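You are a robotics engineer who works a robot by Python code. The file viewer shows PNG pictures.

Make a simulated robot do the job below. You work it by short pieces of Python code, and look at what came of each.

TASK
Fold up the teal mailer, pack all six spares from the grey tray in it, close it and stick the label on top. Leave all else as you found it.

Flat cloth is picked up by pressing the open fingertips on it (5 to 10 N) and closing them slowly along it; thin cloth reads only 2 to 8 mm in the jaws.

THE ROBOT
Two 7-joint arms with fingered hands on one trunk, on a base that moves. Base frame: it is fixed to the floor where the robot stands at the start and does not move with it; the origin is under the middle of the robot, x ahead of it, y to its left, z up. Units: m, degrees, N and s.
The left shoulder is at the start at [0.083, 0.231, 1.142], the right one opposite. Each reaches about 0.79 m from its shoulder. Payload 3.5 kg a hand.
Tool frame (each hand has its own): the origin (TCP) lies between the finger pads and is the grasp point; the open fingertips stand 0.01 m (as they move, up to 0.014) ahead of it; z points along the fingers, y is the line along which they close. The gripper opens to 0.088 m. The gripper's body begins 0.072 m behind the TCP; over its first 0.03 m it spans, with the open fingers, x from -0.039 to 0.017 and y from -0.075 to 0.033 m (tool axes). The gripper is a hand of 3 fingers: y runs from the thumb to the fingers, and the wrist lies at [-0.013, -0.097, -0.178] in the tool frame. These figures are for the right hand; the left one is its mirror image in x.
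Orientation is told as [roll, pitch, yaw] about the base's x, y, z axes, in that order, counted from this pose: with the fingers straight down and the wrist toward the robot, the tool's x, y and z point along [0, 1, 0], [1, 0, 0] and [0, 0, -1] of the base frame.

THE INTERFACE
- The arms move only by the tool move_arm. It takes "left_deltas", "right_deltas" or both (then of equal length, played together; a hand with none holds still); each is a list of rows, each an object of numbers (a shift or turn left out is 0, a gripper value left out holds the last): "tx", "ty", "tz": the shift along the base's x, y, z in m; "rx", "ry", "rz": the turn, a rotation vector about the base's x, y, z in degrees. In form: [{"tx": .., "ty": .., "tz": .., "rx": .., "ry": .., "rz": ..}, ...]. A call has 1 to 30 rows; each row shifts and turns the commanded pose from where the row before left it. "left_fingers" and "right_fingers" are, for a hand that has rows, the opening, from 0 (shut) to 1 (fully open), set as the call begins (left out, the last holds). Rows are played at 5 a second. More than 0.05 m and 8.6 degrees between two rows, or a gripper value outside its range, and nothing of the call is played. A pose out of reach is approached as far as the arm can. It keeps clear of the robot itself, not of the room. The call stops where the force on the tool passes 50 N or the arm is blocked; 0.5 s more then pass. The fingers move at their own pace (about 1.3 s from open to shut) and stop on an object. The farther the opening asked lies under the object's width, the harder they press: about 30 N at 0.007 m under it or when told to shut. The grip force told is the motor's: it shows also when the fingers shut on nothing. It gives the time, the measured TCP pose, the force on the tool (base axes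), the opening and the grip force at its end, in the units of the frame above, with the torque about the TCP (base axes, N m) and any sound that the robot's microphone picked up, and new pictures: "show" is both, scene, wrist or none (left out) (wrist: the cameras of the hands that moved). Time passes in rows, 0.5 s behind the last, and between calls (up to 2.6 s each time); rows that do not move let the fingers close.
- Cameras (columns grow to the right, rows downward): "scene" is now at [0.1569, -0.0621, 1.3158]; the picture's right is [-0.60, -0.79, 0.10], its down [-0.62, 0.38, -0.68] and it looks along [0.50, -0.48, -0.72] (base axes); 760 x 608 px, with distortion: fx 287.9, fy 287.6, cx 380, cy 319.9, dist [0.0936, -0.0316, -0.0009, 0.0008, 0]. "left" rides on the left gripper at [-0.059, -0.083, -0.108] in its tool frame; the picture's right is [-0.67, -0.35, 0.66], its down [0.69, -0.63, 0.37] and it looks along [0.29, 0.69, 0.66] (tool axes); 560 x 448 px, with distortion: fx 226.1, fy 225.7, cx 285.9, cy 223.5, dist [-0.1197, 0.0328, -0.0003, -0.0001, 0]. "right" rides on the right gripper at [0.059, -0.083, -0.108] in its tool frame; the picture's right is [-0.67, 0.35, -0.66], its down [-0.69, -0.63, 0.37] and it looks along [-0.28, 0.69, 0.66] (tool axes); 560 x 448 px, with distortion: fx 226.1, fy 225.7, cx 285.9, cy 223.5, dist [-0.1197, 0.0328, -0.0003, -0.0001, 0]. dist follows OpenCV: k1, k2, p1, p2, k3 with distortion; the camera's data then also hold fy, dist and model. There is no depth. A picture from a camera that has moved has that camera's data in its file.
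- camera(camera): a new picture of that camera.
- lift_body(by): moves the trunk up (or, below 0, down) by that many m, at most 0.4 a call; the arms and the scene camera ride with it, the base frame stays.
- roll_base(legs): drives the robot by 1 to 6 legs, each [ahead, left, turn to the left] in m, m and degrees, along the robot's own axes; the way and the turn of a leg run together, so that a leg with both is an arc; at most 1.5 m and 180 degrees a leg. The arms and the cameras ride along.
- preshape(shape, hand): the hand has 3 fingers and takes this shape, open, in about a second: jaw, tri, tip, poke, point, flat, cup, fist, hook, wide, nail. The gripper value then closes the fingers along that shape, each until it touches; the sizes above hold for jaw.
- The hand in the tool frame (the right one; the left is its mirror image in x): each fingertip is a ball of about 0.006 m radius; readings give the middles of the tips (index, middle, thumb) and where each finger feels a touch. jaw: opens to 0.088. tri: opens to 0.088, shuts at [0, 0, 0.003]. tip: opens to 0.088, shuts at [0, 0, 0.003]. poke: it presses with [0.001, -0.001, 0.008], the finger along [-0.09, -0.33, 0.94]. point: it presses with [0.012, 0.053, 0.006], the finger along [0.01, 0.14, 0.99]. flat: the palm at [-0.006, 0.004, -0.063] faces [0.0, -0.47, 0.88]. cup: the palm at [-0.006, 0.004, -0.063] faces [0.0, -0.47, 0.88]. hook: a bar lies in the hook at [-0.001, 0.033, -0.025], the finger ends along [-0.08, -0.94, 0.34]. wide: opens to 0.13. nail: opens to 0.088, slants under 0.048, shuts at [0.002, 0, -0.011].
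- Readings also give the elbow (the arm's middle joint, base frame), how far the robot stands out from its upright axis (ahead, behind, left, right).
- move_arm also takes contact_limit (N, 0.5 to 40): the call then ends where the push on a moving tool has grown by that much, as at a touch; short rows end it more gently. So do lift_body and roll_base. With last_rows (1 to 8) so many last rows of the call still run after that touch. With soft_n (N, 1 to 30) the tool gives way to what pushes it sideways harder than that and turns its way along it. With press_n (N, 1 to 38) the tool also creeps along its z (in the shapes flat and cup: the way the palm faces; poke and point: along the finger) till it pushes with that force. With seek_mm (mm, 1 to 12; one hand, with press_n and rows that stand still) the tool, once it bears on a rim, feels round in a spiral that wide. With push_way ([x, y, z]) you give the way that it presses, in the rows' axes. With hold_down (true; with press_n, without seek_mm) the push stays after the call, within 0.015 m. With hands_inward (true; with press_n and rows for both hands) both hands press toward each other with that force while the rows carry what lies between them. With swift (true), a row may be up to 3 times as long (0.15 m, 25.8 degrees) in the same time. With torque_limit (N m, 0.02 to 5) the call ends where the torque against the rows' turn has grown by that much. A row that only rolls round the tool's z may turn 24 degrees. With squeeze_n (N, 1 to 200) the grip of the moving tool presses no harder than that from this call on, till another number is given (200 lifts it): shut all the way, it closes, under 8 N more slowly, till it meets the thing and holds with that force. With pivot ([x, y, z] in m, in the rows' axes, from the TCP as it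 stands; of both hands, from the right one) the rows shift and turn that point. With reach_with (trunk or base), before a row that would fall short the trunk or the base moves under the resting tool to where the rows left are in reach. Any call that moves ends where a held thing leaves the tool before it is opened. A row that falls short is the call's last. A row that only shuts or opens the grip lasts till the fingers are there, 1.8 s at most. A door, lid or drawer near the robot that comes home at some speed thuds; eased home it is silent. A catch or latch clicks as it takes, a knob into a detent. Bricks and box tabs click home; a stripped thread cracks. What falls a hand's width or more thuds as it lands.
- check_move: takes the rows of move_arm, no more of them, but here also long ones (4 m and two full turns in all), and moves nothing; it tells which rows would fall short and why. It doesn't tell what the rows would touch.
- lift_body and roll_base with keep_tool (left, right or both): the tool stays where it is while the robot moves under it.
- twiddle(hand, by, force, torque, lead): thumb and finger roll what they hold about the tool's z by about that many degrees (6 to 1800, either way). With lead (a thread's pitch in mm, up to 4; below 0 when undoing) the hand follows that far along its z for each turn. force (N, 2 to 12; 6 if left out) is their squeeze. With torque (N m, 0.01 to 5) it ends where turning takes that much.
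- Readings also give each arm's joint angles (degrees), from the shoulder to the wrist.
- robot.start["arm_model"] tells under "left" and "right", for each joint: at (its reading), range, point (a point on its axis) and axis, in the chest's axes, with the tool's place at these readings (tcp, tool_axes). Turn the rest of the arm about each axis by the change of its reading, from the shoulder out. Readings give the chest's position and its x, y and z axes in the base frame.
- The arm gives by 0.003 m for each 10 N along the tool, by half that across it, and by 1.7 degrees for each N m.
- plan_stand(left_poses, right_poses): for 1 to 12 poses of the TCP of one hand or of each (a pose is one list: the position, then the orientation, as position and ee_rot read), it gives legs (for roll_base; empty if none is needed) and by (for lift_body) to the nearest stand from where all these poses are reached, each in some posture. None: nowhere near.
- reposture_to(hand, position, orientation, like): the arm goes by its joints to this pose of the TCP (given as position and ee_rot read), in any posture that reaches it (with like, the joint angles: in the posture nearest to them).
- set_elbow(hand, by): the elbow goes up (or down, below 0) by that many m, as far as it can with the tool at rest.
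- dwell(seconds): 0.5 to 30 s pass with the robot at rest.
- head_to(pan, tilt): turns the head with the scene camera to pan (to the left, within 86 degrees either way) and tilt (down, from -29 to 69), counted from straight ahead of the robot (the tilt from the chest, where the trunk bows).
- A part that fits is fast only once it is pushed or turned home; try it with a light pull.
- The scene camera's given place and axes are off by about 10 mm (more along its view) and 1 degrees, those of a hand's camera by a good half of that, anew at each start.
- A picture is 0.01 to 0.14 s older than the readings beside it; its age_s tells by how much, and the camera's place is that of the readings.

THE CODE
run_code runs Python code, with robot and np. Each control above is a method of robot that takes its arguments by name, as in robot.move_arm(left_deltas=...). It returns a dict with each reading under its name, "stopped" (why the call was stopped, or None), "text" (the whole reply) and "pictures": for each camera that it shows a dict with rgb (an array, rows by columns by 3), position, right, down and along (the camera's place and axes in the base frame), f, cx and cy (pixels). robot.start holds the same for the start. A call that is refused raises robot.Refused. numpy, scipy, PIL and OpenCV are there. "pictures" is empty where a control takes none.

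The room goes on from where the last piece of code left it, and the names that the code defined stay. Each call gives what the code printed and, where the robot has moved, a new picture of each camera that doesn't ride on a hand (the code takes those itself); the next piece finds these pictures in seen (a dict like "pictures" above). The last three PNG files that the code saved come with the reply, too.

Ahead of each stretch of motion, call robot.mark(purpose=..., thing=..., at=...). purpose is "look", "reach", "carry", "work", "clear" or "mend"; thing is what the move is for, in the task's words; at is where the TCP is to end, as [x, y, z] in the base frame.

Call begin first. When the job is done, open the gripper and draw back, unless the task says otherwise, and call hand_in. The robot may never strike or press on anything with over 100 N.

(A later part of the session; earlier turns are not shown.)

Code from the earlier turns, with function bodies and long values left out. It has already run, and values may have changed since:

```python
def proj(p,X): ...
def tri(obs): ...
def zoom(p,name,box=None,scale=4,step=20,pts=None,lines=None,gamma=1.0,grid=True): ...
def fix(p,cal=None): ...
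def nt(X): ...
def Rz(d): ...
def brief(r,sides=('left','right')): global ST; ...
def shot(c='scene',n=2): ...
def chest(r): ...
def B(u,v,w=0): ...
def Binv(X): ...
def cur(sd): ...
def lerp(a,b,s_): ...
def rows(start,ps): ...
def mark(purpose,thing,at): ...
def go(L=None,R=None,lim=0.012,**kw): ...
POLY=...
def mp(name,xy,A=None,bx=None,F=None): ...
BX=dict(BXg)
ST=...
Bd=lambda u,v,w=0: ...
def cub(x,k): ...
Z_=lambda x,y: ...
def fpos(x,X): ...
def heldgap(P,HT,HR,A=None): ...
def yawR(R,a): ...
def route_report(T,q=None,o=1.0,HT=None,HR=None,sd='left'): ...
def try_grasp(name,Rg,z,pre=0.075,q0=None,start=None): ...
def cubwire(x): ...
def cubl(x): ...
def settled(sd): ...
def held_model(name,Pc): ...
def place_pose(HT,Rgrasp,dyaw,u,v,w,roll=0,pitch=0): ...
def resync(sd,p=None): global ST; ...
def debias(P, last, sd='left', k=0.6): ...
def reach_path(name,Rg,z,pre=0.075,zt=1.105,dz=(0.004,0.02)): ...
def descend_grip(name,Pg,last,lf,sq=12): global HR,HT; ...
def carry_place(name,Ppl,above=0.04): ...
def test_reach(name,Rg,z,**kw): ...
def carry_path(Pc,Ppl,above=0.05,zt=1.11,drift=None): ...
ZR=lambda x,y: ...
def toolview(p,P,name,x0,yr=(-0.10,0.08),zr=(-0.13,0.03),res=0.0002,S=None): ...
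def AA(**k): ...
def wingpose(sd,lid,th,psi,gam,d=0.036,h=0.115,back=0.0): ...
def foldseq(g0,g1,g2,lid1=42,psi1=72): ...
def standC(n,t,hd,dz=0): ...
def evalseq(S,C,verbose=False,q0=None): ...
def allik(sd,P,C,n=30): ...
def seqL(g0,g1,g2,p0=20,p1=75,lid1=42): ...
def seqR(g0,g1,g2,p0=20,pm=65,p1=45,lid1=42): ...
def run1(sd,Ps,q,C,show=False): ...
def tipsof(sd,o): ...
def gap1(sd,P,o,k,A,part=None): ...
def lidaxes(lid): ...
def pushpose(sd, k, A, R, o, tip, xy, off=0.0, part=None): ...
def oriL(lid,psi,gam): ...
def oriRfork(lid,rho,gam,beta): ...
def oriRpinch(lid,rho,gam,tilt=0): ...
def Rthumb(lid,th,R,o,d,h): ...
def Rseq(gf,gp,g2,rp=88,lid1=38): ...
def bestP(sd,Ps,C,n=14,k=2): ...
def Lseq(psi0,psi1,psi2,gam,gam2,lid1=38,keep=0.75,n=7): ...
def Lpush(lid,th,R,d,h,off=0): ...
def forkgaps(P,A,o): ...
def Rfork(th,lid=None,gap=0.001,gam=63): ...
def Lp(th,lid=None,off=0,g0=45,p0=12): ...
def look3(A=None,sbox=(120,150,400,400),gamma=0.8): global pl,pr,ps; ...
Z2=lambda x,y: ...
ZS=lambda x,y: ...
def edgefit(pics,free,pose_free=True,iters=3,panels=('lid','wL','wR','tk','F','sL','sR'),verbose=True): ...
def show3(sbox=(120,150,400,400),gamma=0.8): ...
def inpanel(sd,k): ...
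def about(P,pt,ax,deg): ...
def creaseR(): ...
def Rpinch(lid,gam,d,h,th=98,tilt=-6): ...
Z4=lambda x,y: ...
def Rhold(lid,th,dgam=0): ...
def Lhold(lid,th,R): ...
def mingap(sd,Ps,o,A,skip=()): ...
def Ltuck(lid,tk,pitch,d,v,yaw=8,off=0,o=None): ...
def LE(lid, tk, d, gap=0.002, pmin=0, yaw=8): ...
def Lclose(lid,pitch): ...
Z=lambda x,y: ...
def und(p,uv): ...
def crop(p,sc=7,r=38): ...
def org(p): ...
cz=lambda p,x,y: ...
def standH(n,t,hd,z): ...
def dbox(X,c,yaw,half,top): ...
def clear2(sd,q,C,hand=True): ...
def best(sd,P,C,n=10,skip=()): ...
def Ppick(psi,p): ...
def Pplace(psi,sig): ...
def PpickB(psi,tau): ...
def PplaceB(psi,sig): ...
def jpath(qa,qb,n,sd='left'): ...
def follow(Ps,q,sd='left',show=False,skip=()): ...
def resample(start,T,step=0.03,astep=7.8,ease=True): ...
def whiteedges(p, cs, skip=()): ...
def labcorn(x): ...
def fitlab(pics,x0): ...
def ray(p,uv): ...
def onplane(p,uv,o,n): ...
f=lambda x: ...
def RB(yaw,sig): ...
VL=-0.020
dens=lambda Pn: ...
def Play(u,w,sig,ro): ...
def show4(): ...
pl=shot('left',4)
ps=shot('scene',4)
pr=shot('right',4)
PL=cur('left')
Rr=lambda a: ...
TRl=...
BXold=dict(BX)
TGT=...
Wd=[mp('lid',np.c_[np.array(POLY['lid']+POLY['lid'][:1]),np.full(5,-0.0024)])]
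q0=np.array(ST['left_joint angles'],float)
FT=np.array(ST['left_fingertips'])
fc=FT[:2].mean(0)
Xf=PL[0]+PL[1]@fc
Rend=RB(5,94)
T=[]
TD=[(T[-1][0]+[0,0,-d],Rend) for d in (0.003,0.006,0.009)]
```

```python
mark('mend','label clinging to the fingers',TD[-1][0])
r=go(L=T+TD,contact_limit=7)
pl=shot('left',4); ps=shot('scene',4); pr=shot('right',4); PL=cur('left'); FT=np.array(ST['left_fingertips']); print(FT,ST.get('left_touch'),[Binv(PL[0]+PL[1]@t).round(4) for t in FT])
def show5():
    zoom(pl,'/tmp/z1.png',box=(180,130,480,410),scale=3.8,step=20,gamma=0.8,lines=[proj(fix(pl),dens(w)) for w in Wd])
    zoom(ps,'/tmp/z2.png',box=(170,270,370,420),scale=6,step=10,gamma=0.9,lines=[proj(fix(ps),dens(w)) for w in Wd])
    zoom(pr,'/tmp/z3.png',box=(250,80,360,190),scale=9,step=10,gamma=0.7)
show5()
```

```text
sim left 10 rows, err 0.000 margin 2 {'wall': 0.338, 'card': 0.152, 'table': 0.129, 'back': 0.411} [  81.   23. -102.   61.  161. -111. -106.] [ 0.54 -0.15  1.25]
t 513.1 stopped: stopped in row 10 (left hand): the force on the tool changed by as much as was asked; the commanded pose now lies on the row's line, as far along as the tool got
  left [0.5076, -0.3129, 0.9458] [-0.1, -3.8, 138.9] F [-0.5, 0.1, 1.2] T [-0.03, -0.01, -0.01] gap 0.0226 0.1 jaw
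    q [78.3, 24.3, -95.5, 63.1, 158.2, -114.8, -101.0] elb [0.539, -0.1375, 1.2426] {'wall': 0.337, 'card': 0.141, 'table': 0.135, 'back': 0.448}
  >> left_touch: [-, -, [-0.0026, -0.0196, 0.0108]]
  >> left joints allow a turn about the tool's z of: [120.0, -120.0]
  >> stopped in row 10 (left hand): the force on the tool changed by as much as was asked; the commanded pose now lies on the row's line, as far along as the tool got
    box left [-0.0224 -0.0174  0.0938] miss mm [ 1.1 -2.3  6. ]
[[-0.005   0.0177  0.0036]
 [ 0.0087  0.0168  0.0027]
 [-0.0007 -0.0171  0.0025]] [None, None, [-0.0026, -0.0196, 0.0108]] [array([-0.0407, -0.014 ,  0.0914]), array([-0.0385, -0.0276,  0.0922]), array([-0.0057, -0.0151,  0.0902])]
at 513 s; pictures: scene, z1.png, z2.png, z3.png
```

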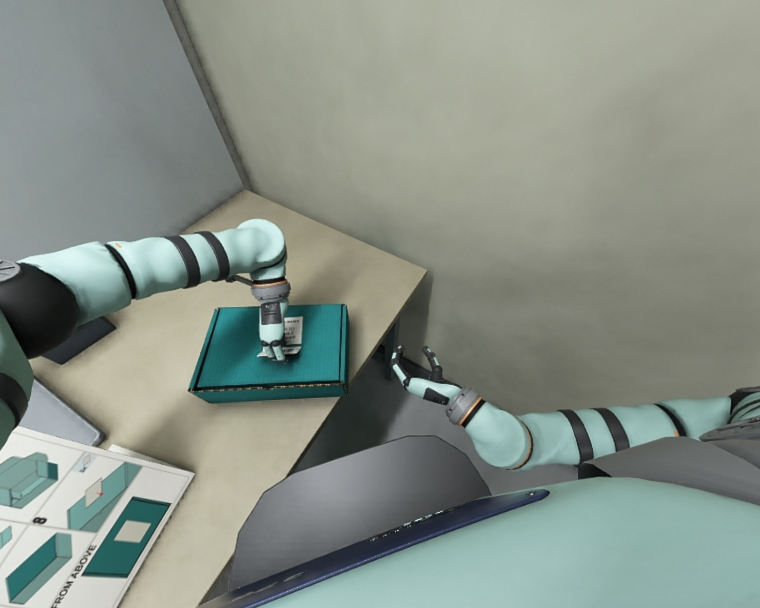

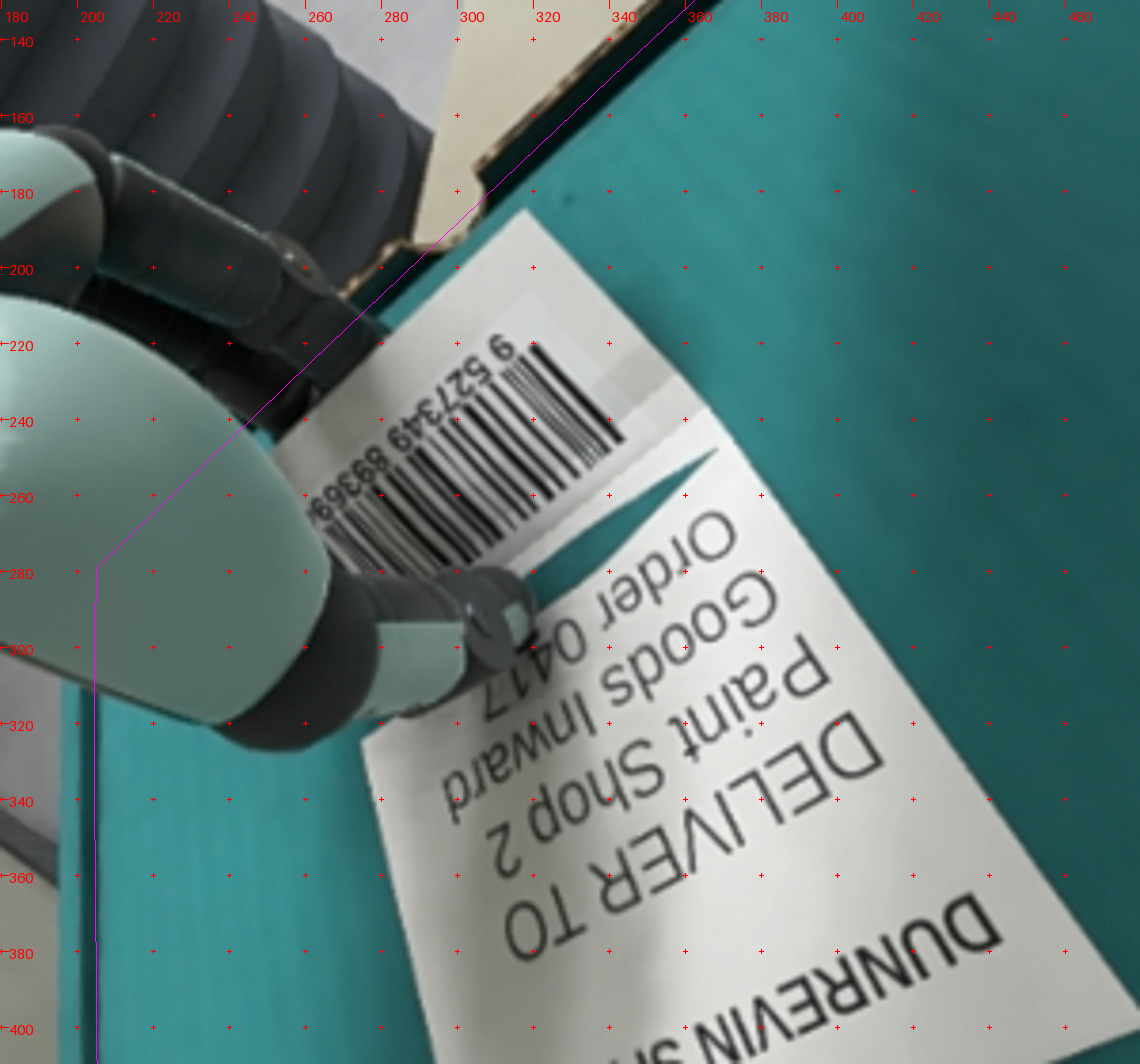

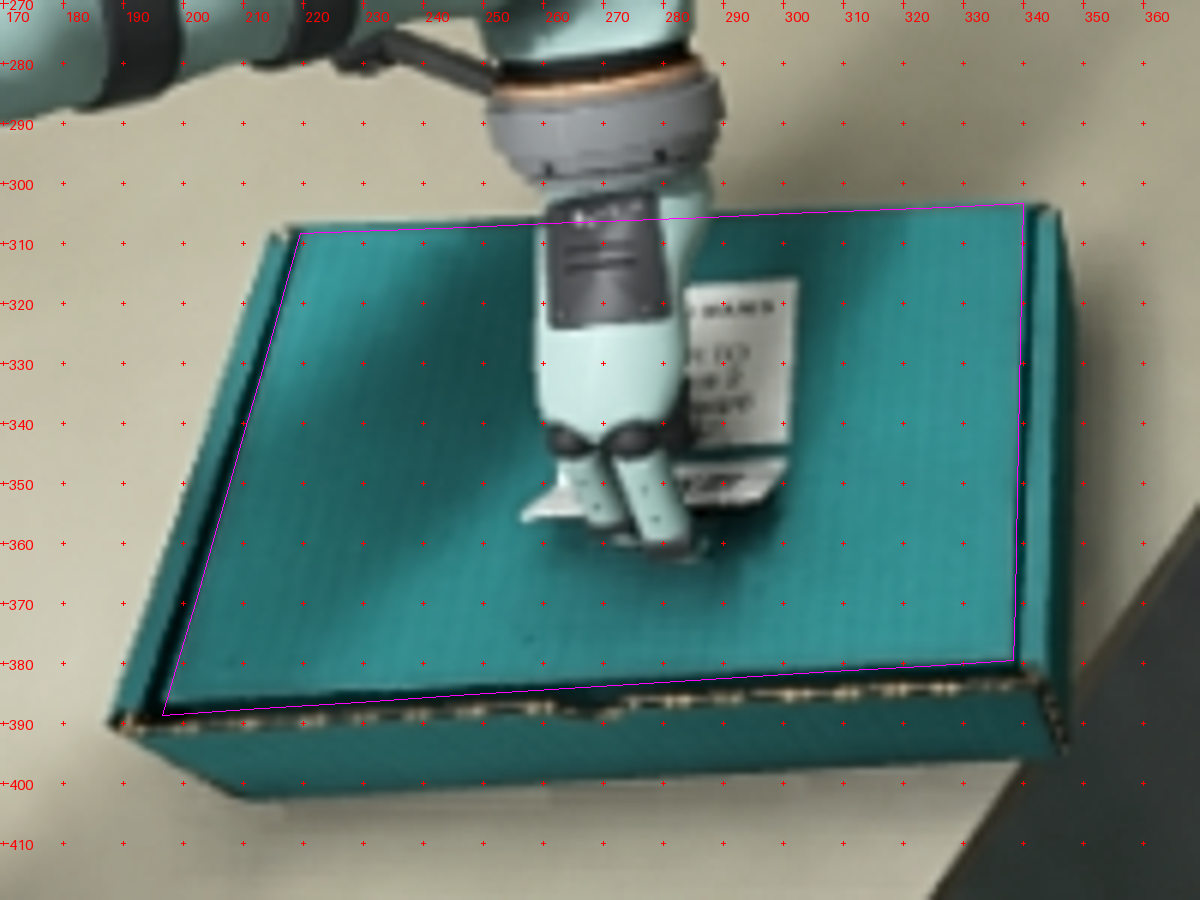

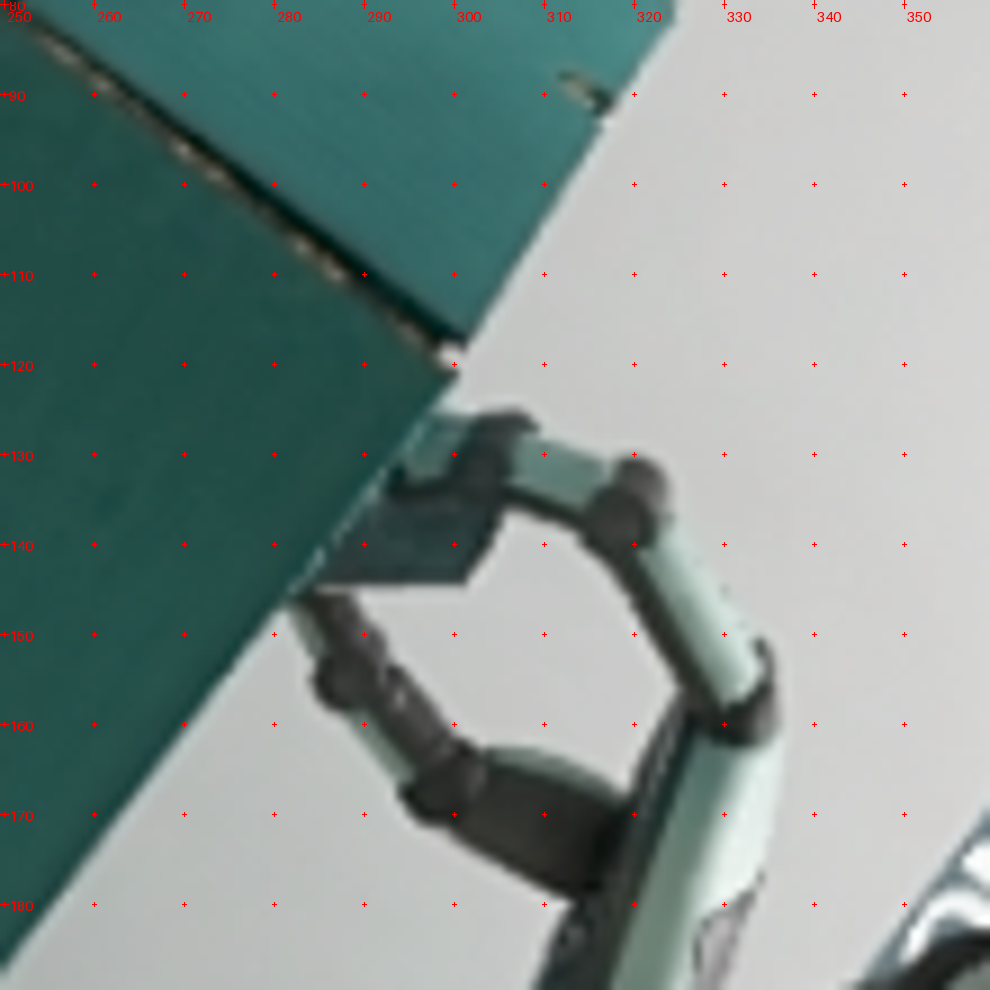

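```python
mark('mend','label clinging to the fingers',PL[0])
r=robot.move_arm(left_deltas=[{'tx':0.0}]*3,press_n=10,hold_down=True); brief(r,['left']); print(ST['left_fingertips'])
r=robot.move_arm(left_deltas=[{'tx':0.0}]*6,left_fingers=1.0,press_n=10); brief(r,['left'])
pl=shot('left',4); ps=shot('scene',4); pr=shot('right',4); PL=cur('left'); FT=np.array(ST['left_fingertips']); print(FT,ST.get('left_touch'),[Binv(PL[0]+PL[1]@t).round(4) for t in FT])
show5()
```

```text
t 513.9 stopped: None
  left [0.5073, -0.3125, 0.9455] [-0.2, -3.5, 138.9] F [1.8, -0.2, 8.7] T [-0.08, -0.13, 0.0] gap 0.0229 0.1 jaw
    q [78.2, 24.5, -95.4, 63.4, 157.8, -114.5, -101.1] elb [0.5412, -0.1359, 1.2462] {'wall': 0.338, 'card': 0.142, 'table': 0.136, 'back': 0.45}
  >> left_mean force: [0.72, -0.53, 7.04]
  >> left_still pressing with: 10
  >> left_touch: [-, -, [-0.0028, -0.0195, 0.0099]]
  >> right_mean force: [0.01, -0.01, -0.05]
  >> left joints allow a turn about the tool's z of: [120.0, -120.0]
[[-0.005, 0.0177, 0.0036], [0.0087, 0.0168, 0.0027], [0.0002, -0.0179, 0.002]]
t 516.4 stopped: None
  left [0.5088, -0.3143, 0.9414] [-0.1, -2.4, 139.0] F [4.7, -2.1, 15.8] T [-0.56, -0.65, 0.07] gap 0.0838 0.2 jaw
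    q [77.8, 24.6, -95.0, 63.8, 155.9, -113.1, -101.3] elb [0.5441, -0.1359, 1.2412] {'wall': 0.339, 'card': 0.14, 'table': 0.133, 'back': 0.45}
  >> left_mean force: [3.55, -1.65, 10.22]
  >> left_touch: [-, -, [-0.0007, -0.0545, 0.0049]]
  >> right_mean force: [-0.01, 0.12, -0.14]
  >> left joints allow a turn about the tool's z of: [120.0, -120.0]
[[-0.0048  0.049   0.002 ]
 [ 0.0095  0.0502  0.0031]
 [-0.0001 -0.0515  0.0009]] [None, None, [-0.0007, -0.0545, 0.0049]] [array([-0.0699, -0.0172,  0.0895]), array([-0.0698, -0.0316,  0.0884]), array([ 0.0306, -0.0126,  0.0863])]
at 516 s; pictures: scene, z1.png, z2.png, z3.png
```

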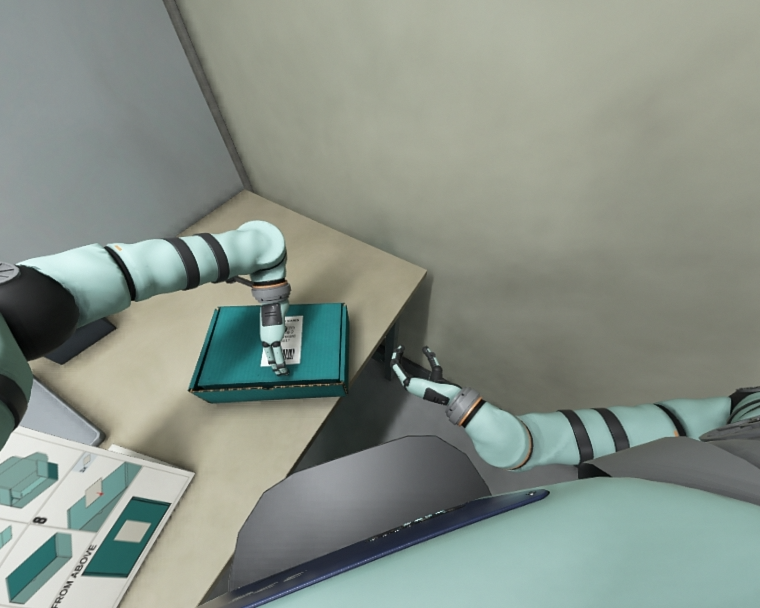

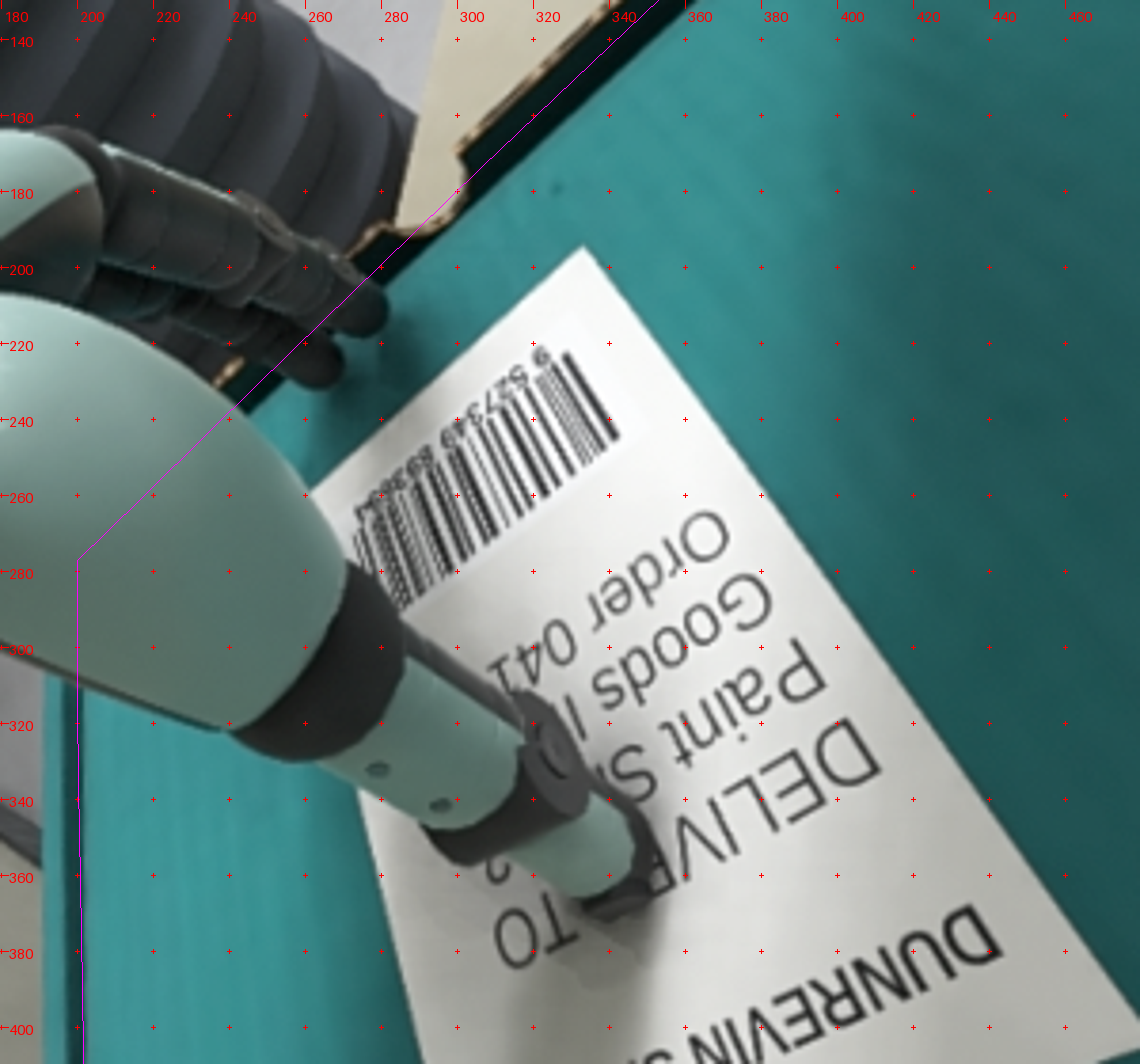

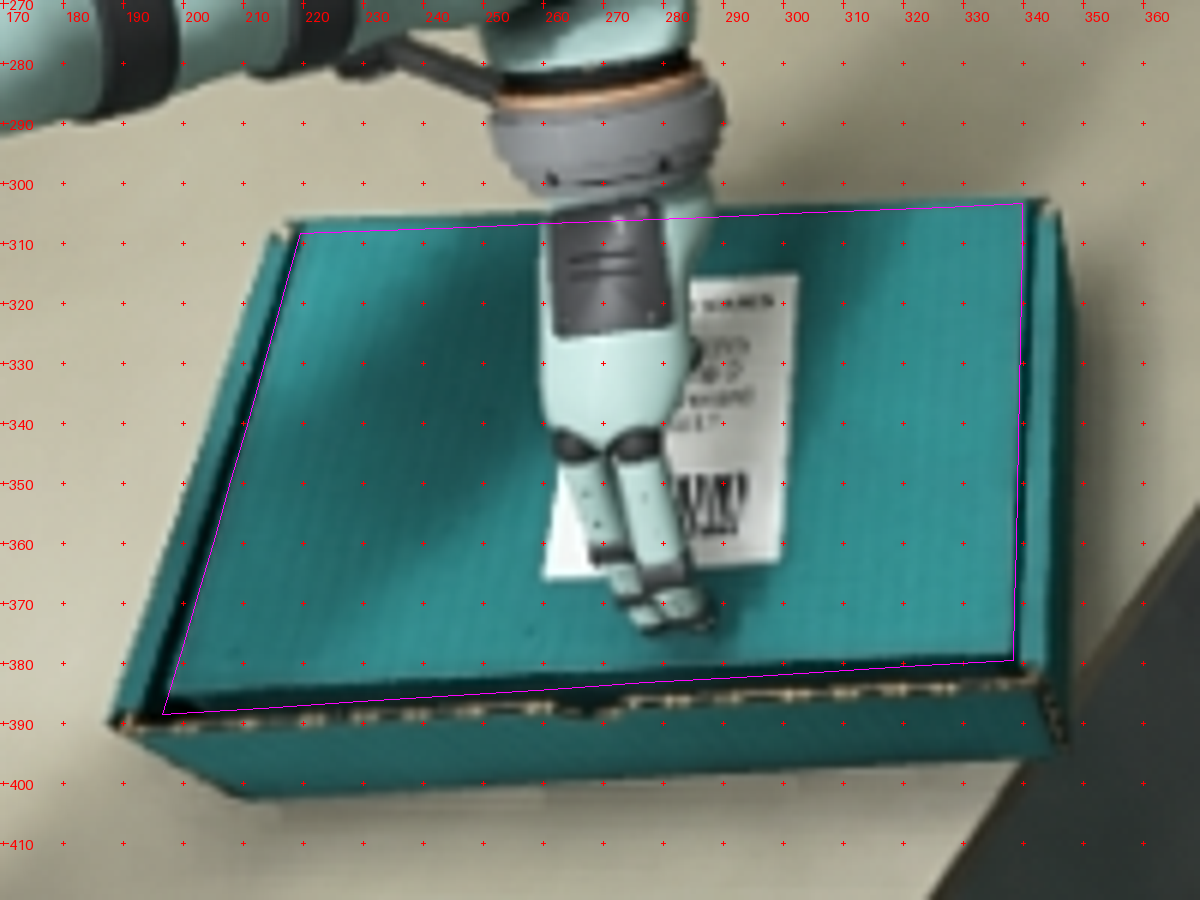

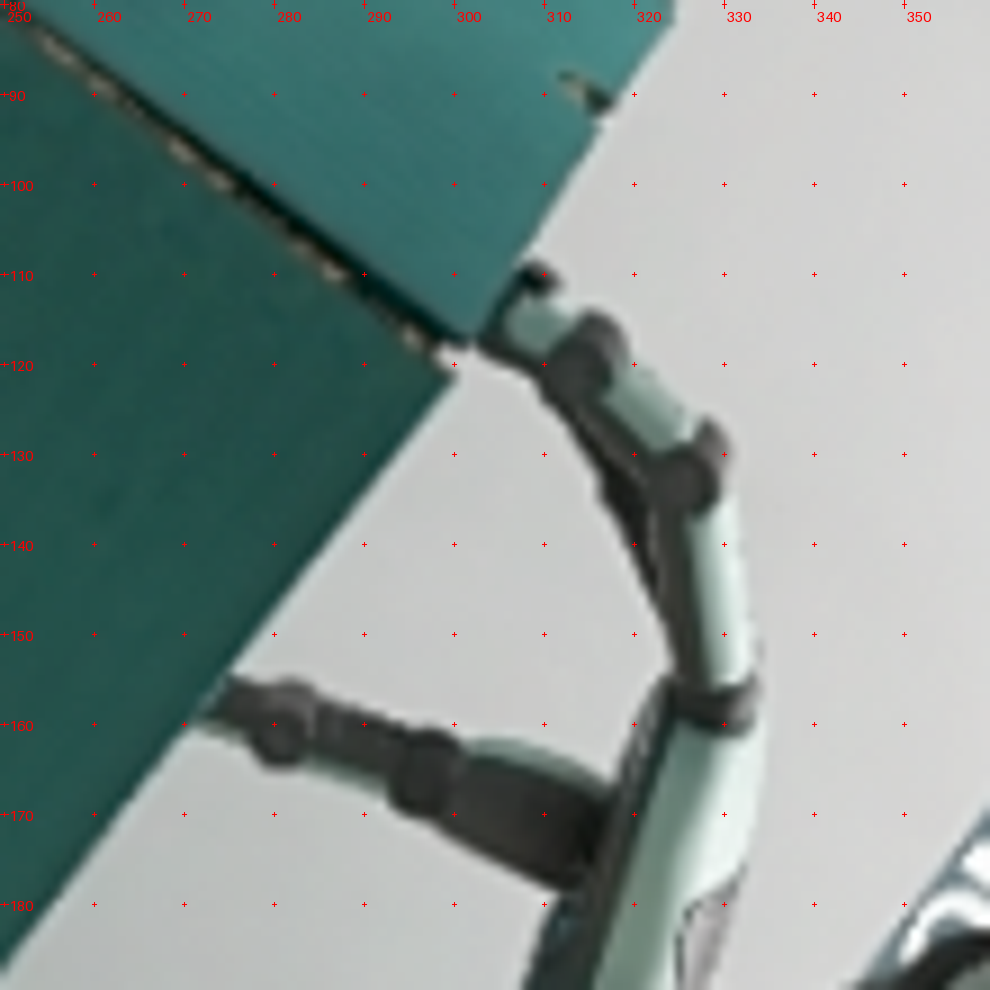

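```python
resync('left'); PL=cur('left'); q0=np.array(ST['left_joint angles'],float); C=chest(ST)
pts=[Binv(onplane(ps,uv,B(0,0,0.083),Bd(0,0,1))).round(4) for uv in ((259.7,365.7),(299.5,363.2),(302.4,315))]; print('label corners nearL nearR farR',pts,Binv(onplane(pl,(333,194),B(0,0,0.0815),Bd(0,0,1))).round(4))
UC,VC=0.002,-0.013
Rs=RB(1,89.3)
T=[(PL[0]+[0,0,0.004],PL[1]),(PL[0]+Bd(0.002,-0.002,0.010),lerp(PL,(PL[0],Rs),0.2)[1]),(B(UC-0.008,VC-0.018,0.101),lerp(PL,(PL[0],Rs),0.7)[1]),(B(UC,VC-0.025,0.099),Rs),(B(UC,VC-0.025,0.095),Rs),(B(UC,VC-0.025,0.091),Rs),(B(UC,VC-0.025,0.087),Rs)]
print(follow(T+[(B(UC,VC+0.03,0.089),Rs)],q0))
mark('reach','label',T[-2][0])
r=go(L=T,contact_limit=5)
PL=cur('left'); FT=np.array(ST['left_fingertips']); print(ST.get('left_touch'),[Binv(PL[0]+PL[1]@t).round(4) for t in FT])
pl=shot('left',3); ps=shot('scene',3); pr=shot('right',3); show5()
```

```text
resync left [-0.2 -0.6 -0.2] [-0.  -0.1 -0.1] box [-0.0203 -0.018   0.0892]
label corners nearL nearR farR [array([-0.0508,  0.0237,  0.083 ]), array([-0.0505, -0.0536,  0.083 ]), array([ 0.0661, -0.049 ,  0.083 ])] [-0.0527  0.0224  0.0815]
(array([  77.4818,   25.4759,  -94.4002,   59.0635,  152.5701, -115.9552, -108.3691]), {'err': 0.0001, 'mg': 8, 'dq': 7, 'm6': 114, 'card': 0.136, 'box': 0.041, 'torso': 0.216, 'tray': 0.334})
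sim left 7 rows, err 0.000 margin 8 {'wall': 0.311, 'card': 0.142, 'table': 0.13, 'back': 0.449} [  79.   18.  -94.   56.  154. -115. -105.] [ 0.52 -0.16  1.24]
t 517.4 stopped: stopped in row 2 (left hand): the force on the tool changed by as much as was asked; the commanded pose now lies on the row's line, as far along as the tool got
  left [0.5092, -0.3139, 0.9452] [-0.4, -1.8, 139.0] F [-1.9, -0.5, 1.9] T [0.0, -0.09, -0.04] gap 0.0815 0.1 jaw
    q [78.1, 25.2, -94.8, 64.9, 155.3, -112.8, -100.7] elb [0.5455, -0.131, 1.2464] {'wall': 0.34, 'card': 0.14, 'table': 0.136, 'back': 0.448}
  >> left_touch: [-, -, [-0.0012, -0.0425, 0.0095]]
  >> left joints allow a turn about the tool's z of: [120.0, -110.0]
  >> stopped in row 2 (left hand): the force on the tool changed by as much as was asked; the commanded pose now lies on the row's line, as far along as the tool got
    box left [-0.0206 -0.0169  0.0932] miss mm [-0.4 30.9  6.2]
[None, None, [-0.0012, -0.0425, 0.0095]] [array([-0.0699, -0.0166,  0.0928]), array([-0.0698, -0.031 ,  0.0916]), array([ 0.0202, -0.0144,  0.0888])]
at 518 s; pictures: scene, z1.png, z2.png, z3.png
```

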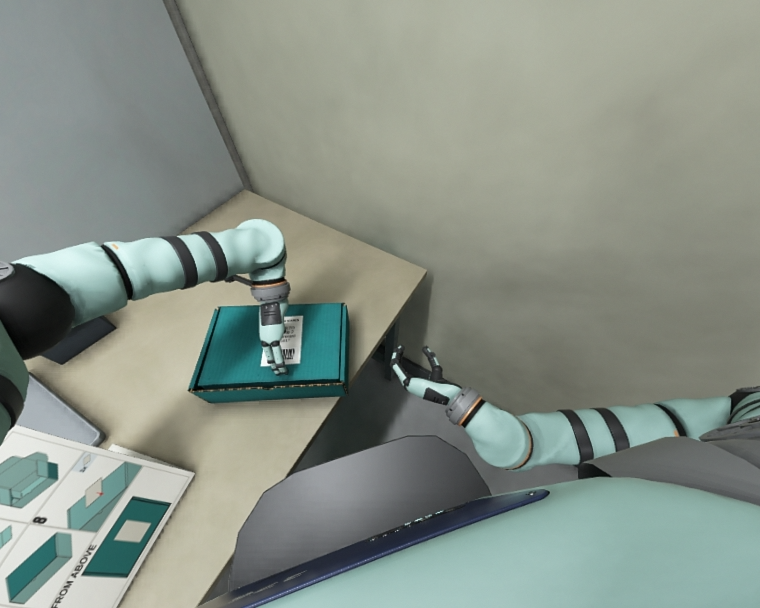

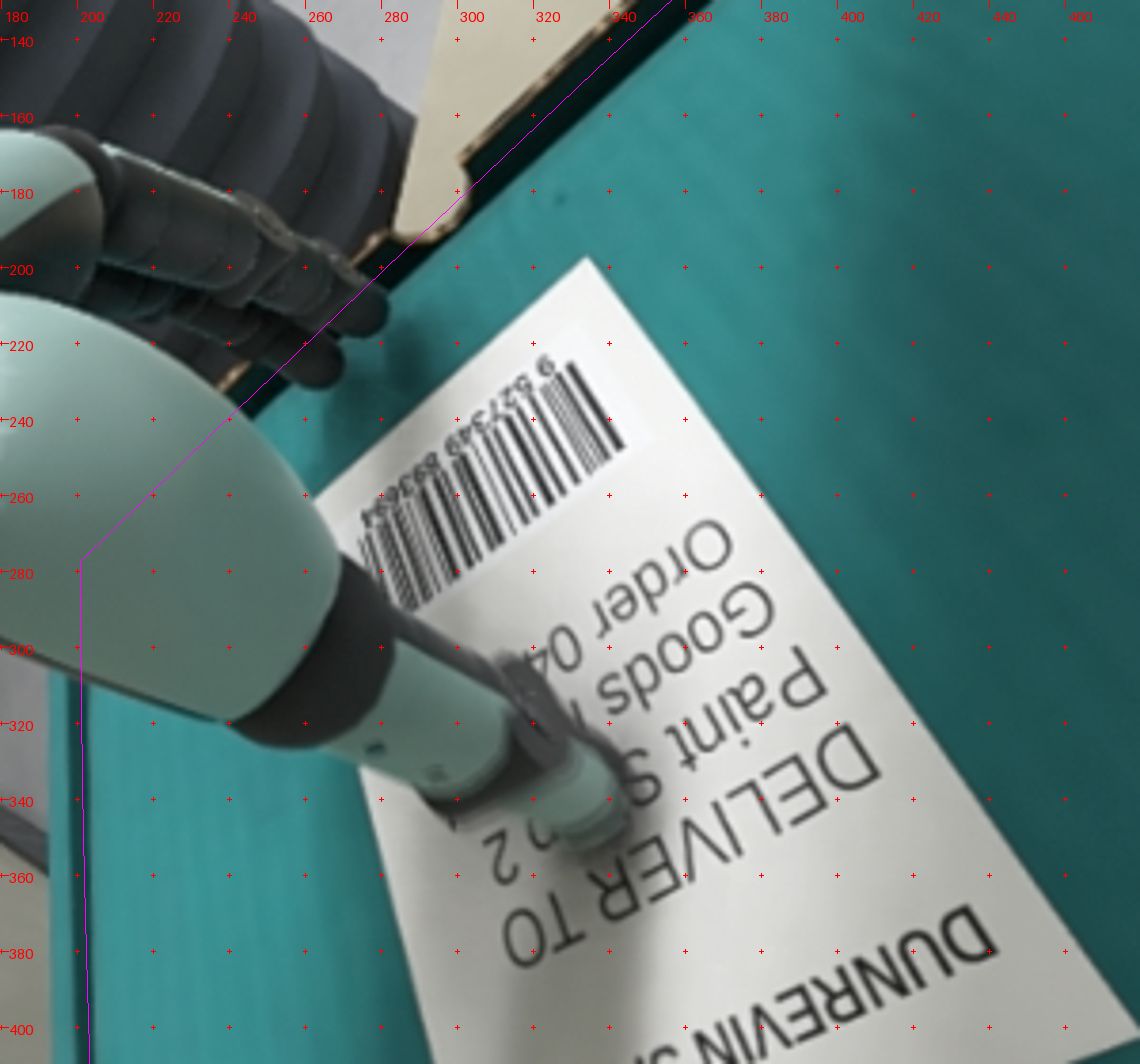

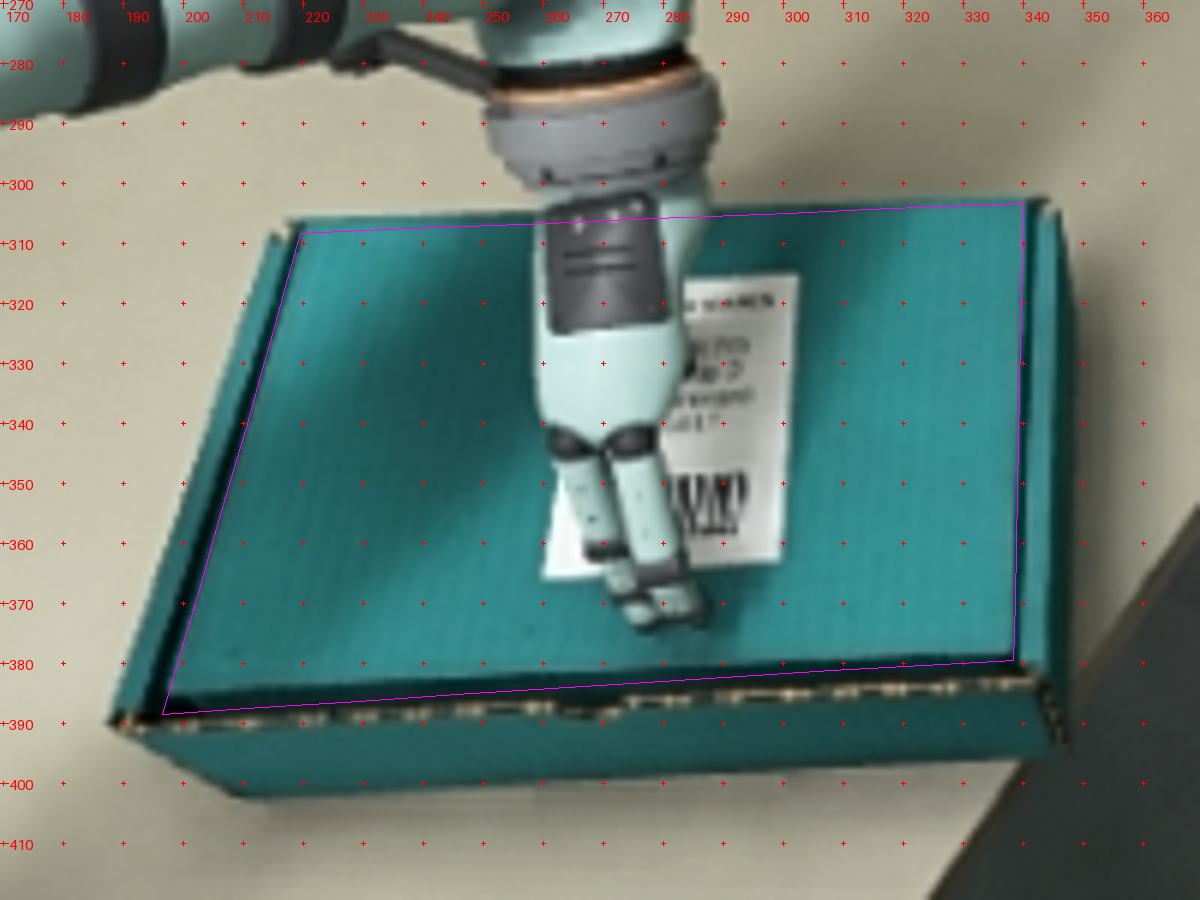

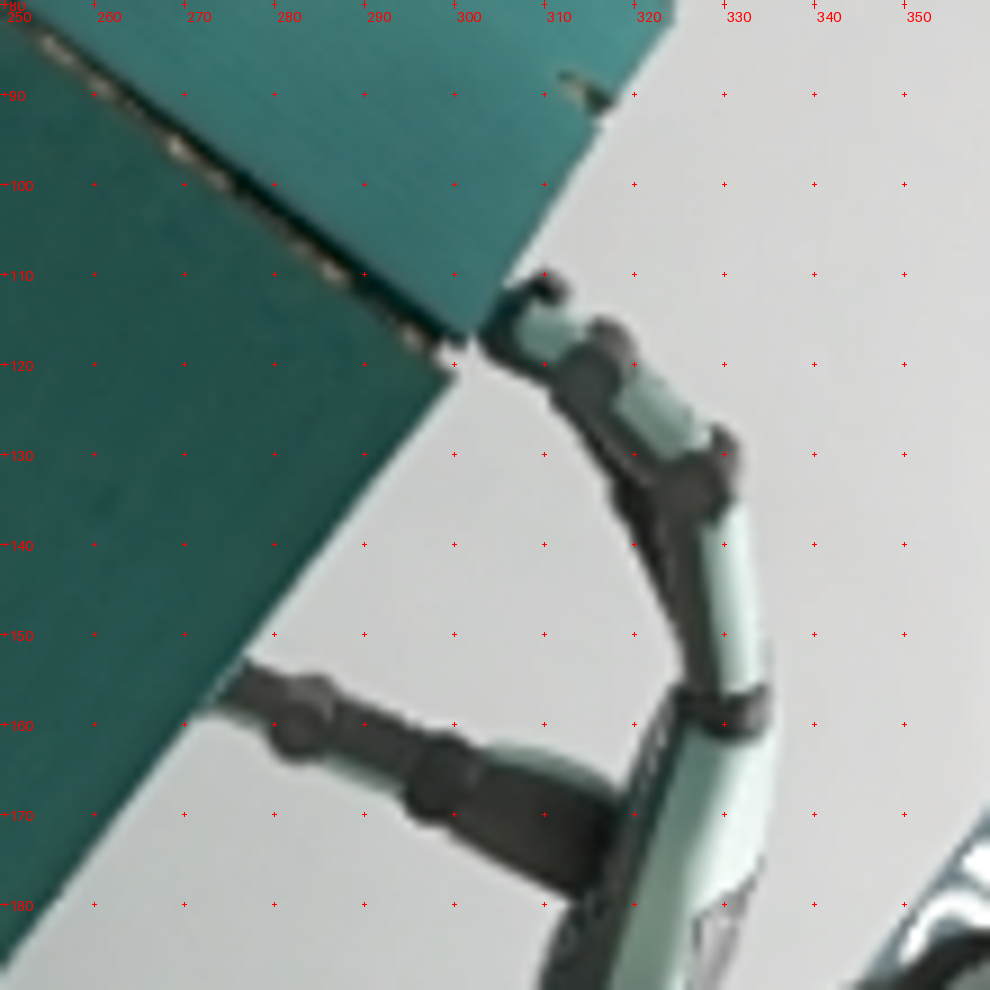

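```python
UC=0.004; VC=-0.0135; resync('left'); PL=cur('left')
T=[(PL[0]+Bd(0.001,-0.001,0.006),lerp(PL,(PL[0],Rs),0.2)[1]),(B(UC-0.010,VC-0.016,0.101),lerp(PL,(PL[0],Rs),0.65)[1]),(B(UC-0.002,VC-0.023,0.098),Rs),(B(UC,VC-0.024,0.0935),Rs)]
mark('reach','label',T[-1][0])
r=go(L=T,lf=1.0)
PL=cur('left'); FT=np.array(ST['left_fingertips']); print(ST.get('left_touch'),[Binv(PL[0]+PL[1]@t).round(4) for t in FT])
pl=shot('left',3); zoom(pl,'/tmp/z1.png',scale=2,step=40,gamma=0.8)
```

```text
resync left [ 0.  -0.8 -1.9] [ 0.2  0.1 -0. ] box [-0.02   -0.0175  0.0913]
sim left 4 rows, err 0.000 margin 8 {'wall': 0.31, 'card': 0.143, 'table': 0.137, 'back': 0.45} [  79.   19.  -94.   56.  154. -116. -104.] [ 0.52 -0.16  1.24]
t 518.9 stopped: None
  left [0.5113, -0.3456, 0.9449] [0.2, 0.4, 134.6] F [-0.7, -0.3, 0.1] T [0.03, 0.0, -0.03] gap 0.0798 0.1 jaw
    q [79.2, 19.5, -93.6, 57.8, 154.3, -115.7, -103.7] elb [0.5278, -0.1604, 1.2406] {'wall': 0.314, 'card': 0.159, 'table': 0.14, 'back': 0.457}
  >> left joints allow a turn about the tool's z of: [110.0, -110.0]
    box left [ 0.0038 -0.0373  0.0929] miss mm [-0.   0.3 -0.6]
None [array([-0.0453, -0.0333,  0.0905]), array([-0.0463, -0.0476,  0.0895]), array([ 0.0548, -0.036 ,  0.0922])]
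at 519 s; pictures: scene, z1.png
```

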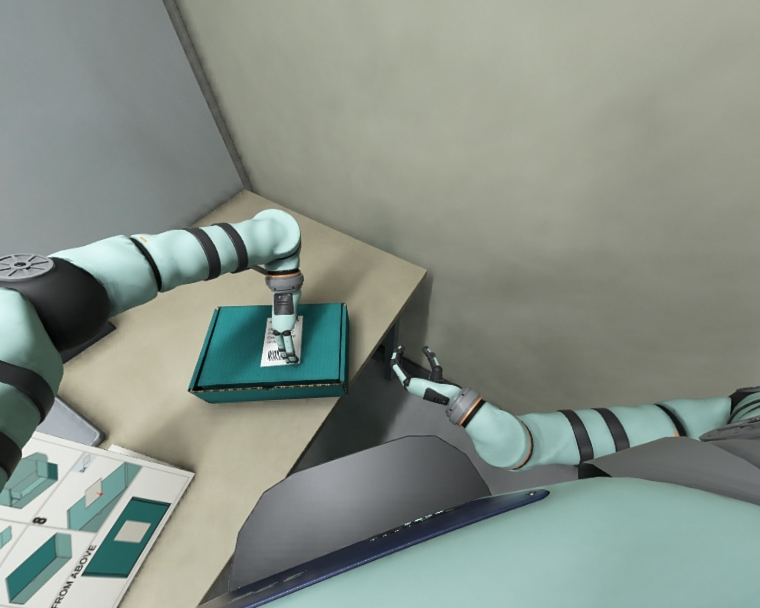

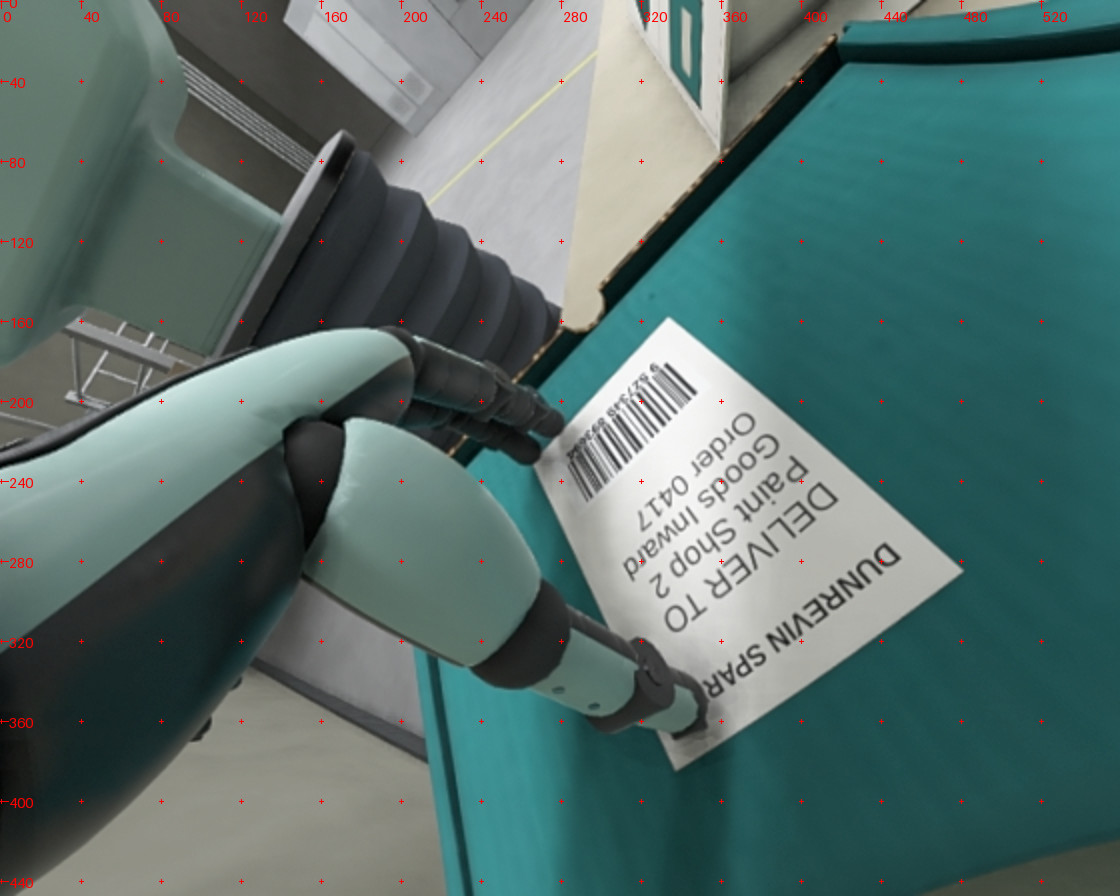

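```python
ds=[0,0,0,0.003,0.007,0.009,0.009,0.009,0.008,0.005,0.002,0]
rw=[dict(zip(('tx','ty','tz'),[round(float(x),5) for x in Bd(0,d,0)])) for d in ds]
mark('work','label',PL[0]+Bd(0,sum(ds),-0.004))
r=robot.move_arm(left_deltas=rw,press_n=10); brief(r,['left'])
pl=shot('left',4); ps=shot('scene',4); pr=shot('right',4); PL=cur('left'); FT=np.array(ST['left_fingertips']); print(FT,ST.get('left_touch'),[Binv(PL[0]+PL[1]@t).round(4) for t in FT])
show5(); zoom(pl,'/tmp/z1.png',scale=2,step=40,gamma=0.8); zoom(pr,'/tmp/z3.png',box=(160,30,380,230),scale=5,step=20,gamma=0.8)
```

```text
t 522.4 stopped: None
  left [0.5469, -0.3095, 0.9411] [0.3, 0.4, 134.7] F [-3.8, -1.1, 9.6] T [0.09, 0.2, 0.07] gap 0.0754 0.0 jaw
    q [76.8, 25.4, -92.6, 59.2, 152.3, -117.3, -107.3] elb [0.5425, -0.1282, 1.2382] {'wall': 0.342, 'card': 0.134, 'table': 0.135, 'back': 0.416}
  >> left_touch: [-, [0.0082, 0.0545, 0.0082], [-0.0015, -0.0506, 0.0077]]
  >> left joints allow a turn about the tool's z of: [110.0, -120.0]
[[-0.0048  0.049   0.002 ]
 [ 0.0085  0.0509  0.0032]
 [-0.0006 -0.0477  0.0008]] [None, [0.0082, 0.0545, 0.0082], [-0.0015, -0.0506, 0.0077]] [array([-0.0468,  0.0173,  0.0867]), array([-0.0484,  0.004 ,  0.0856]), array([0.05  , 0.0148, 0.0886])]
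at 525 s; pictures: scene, z2.png, z1.png, z3.png
```

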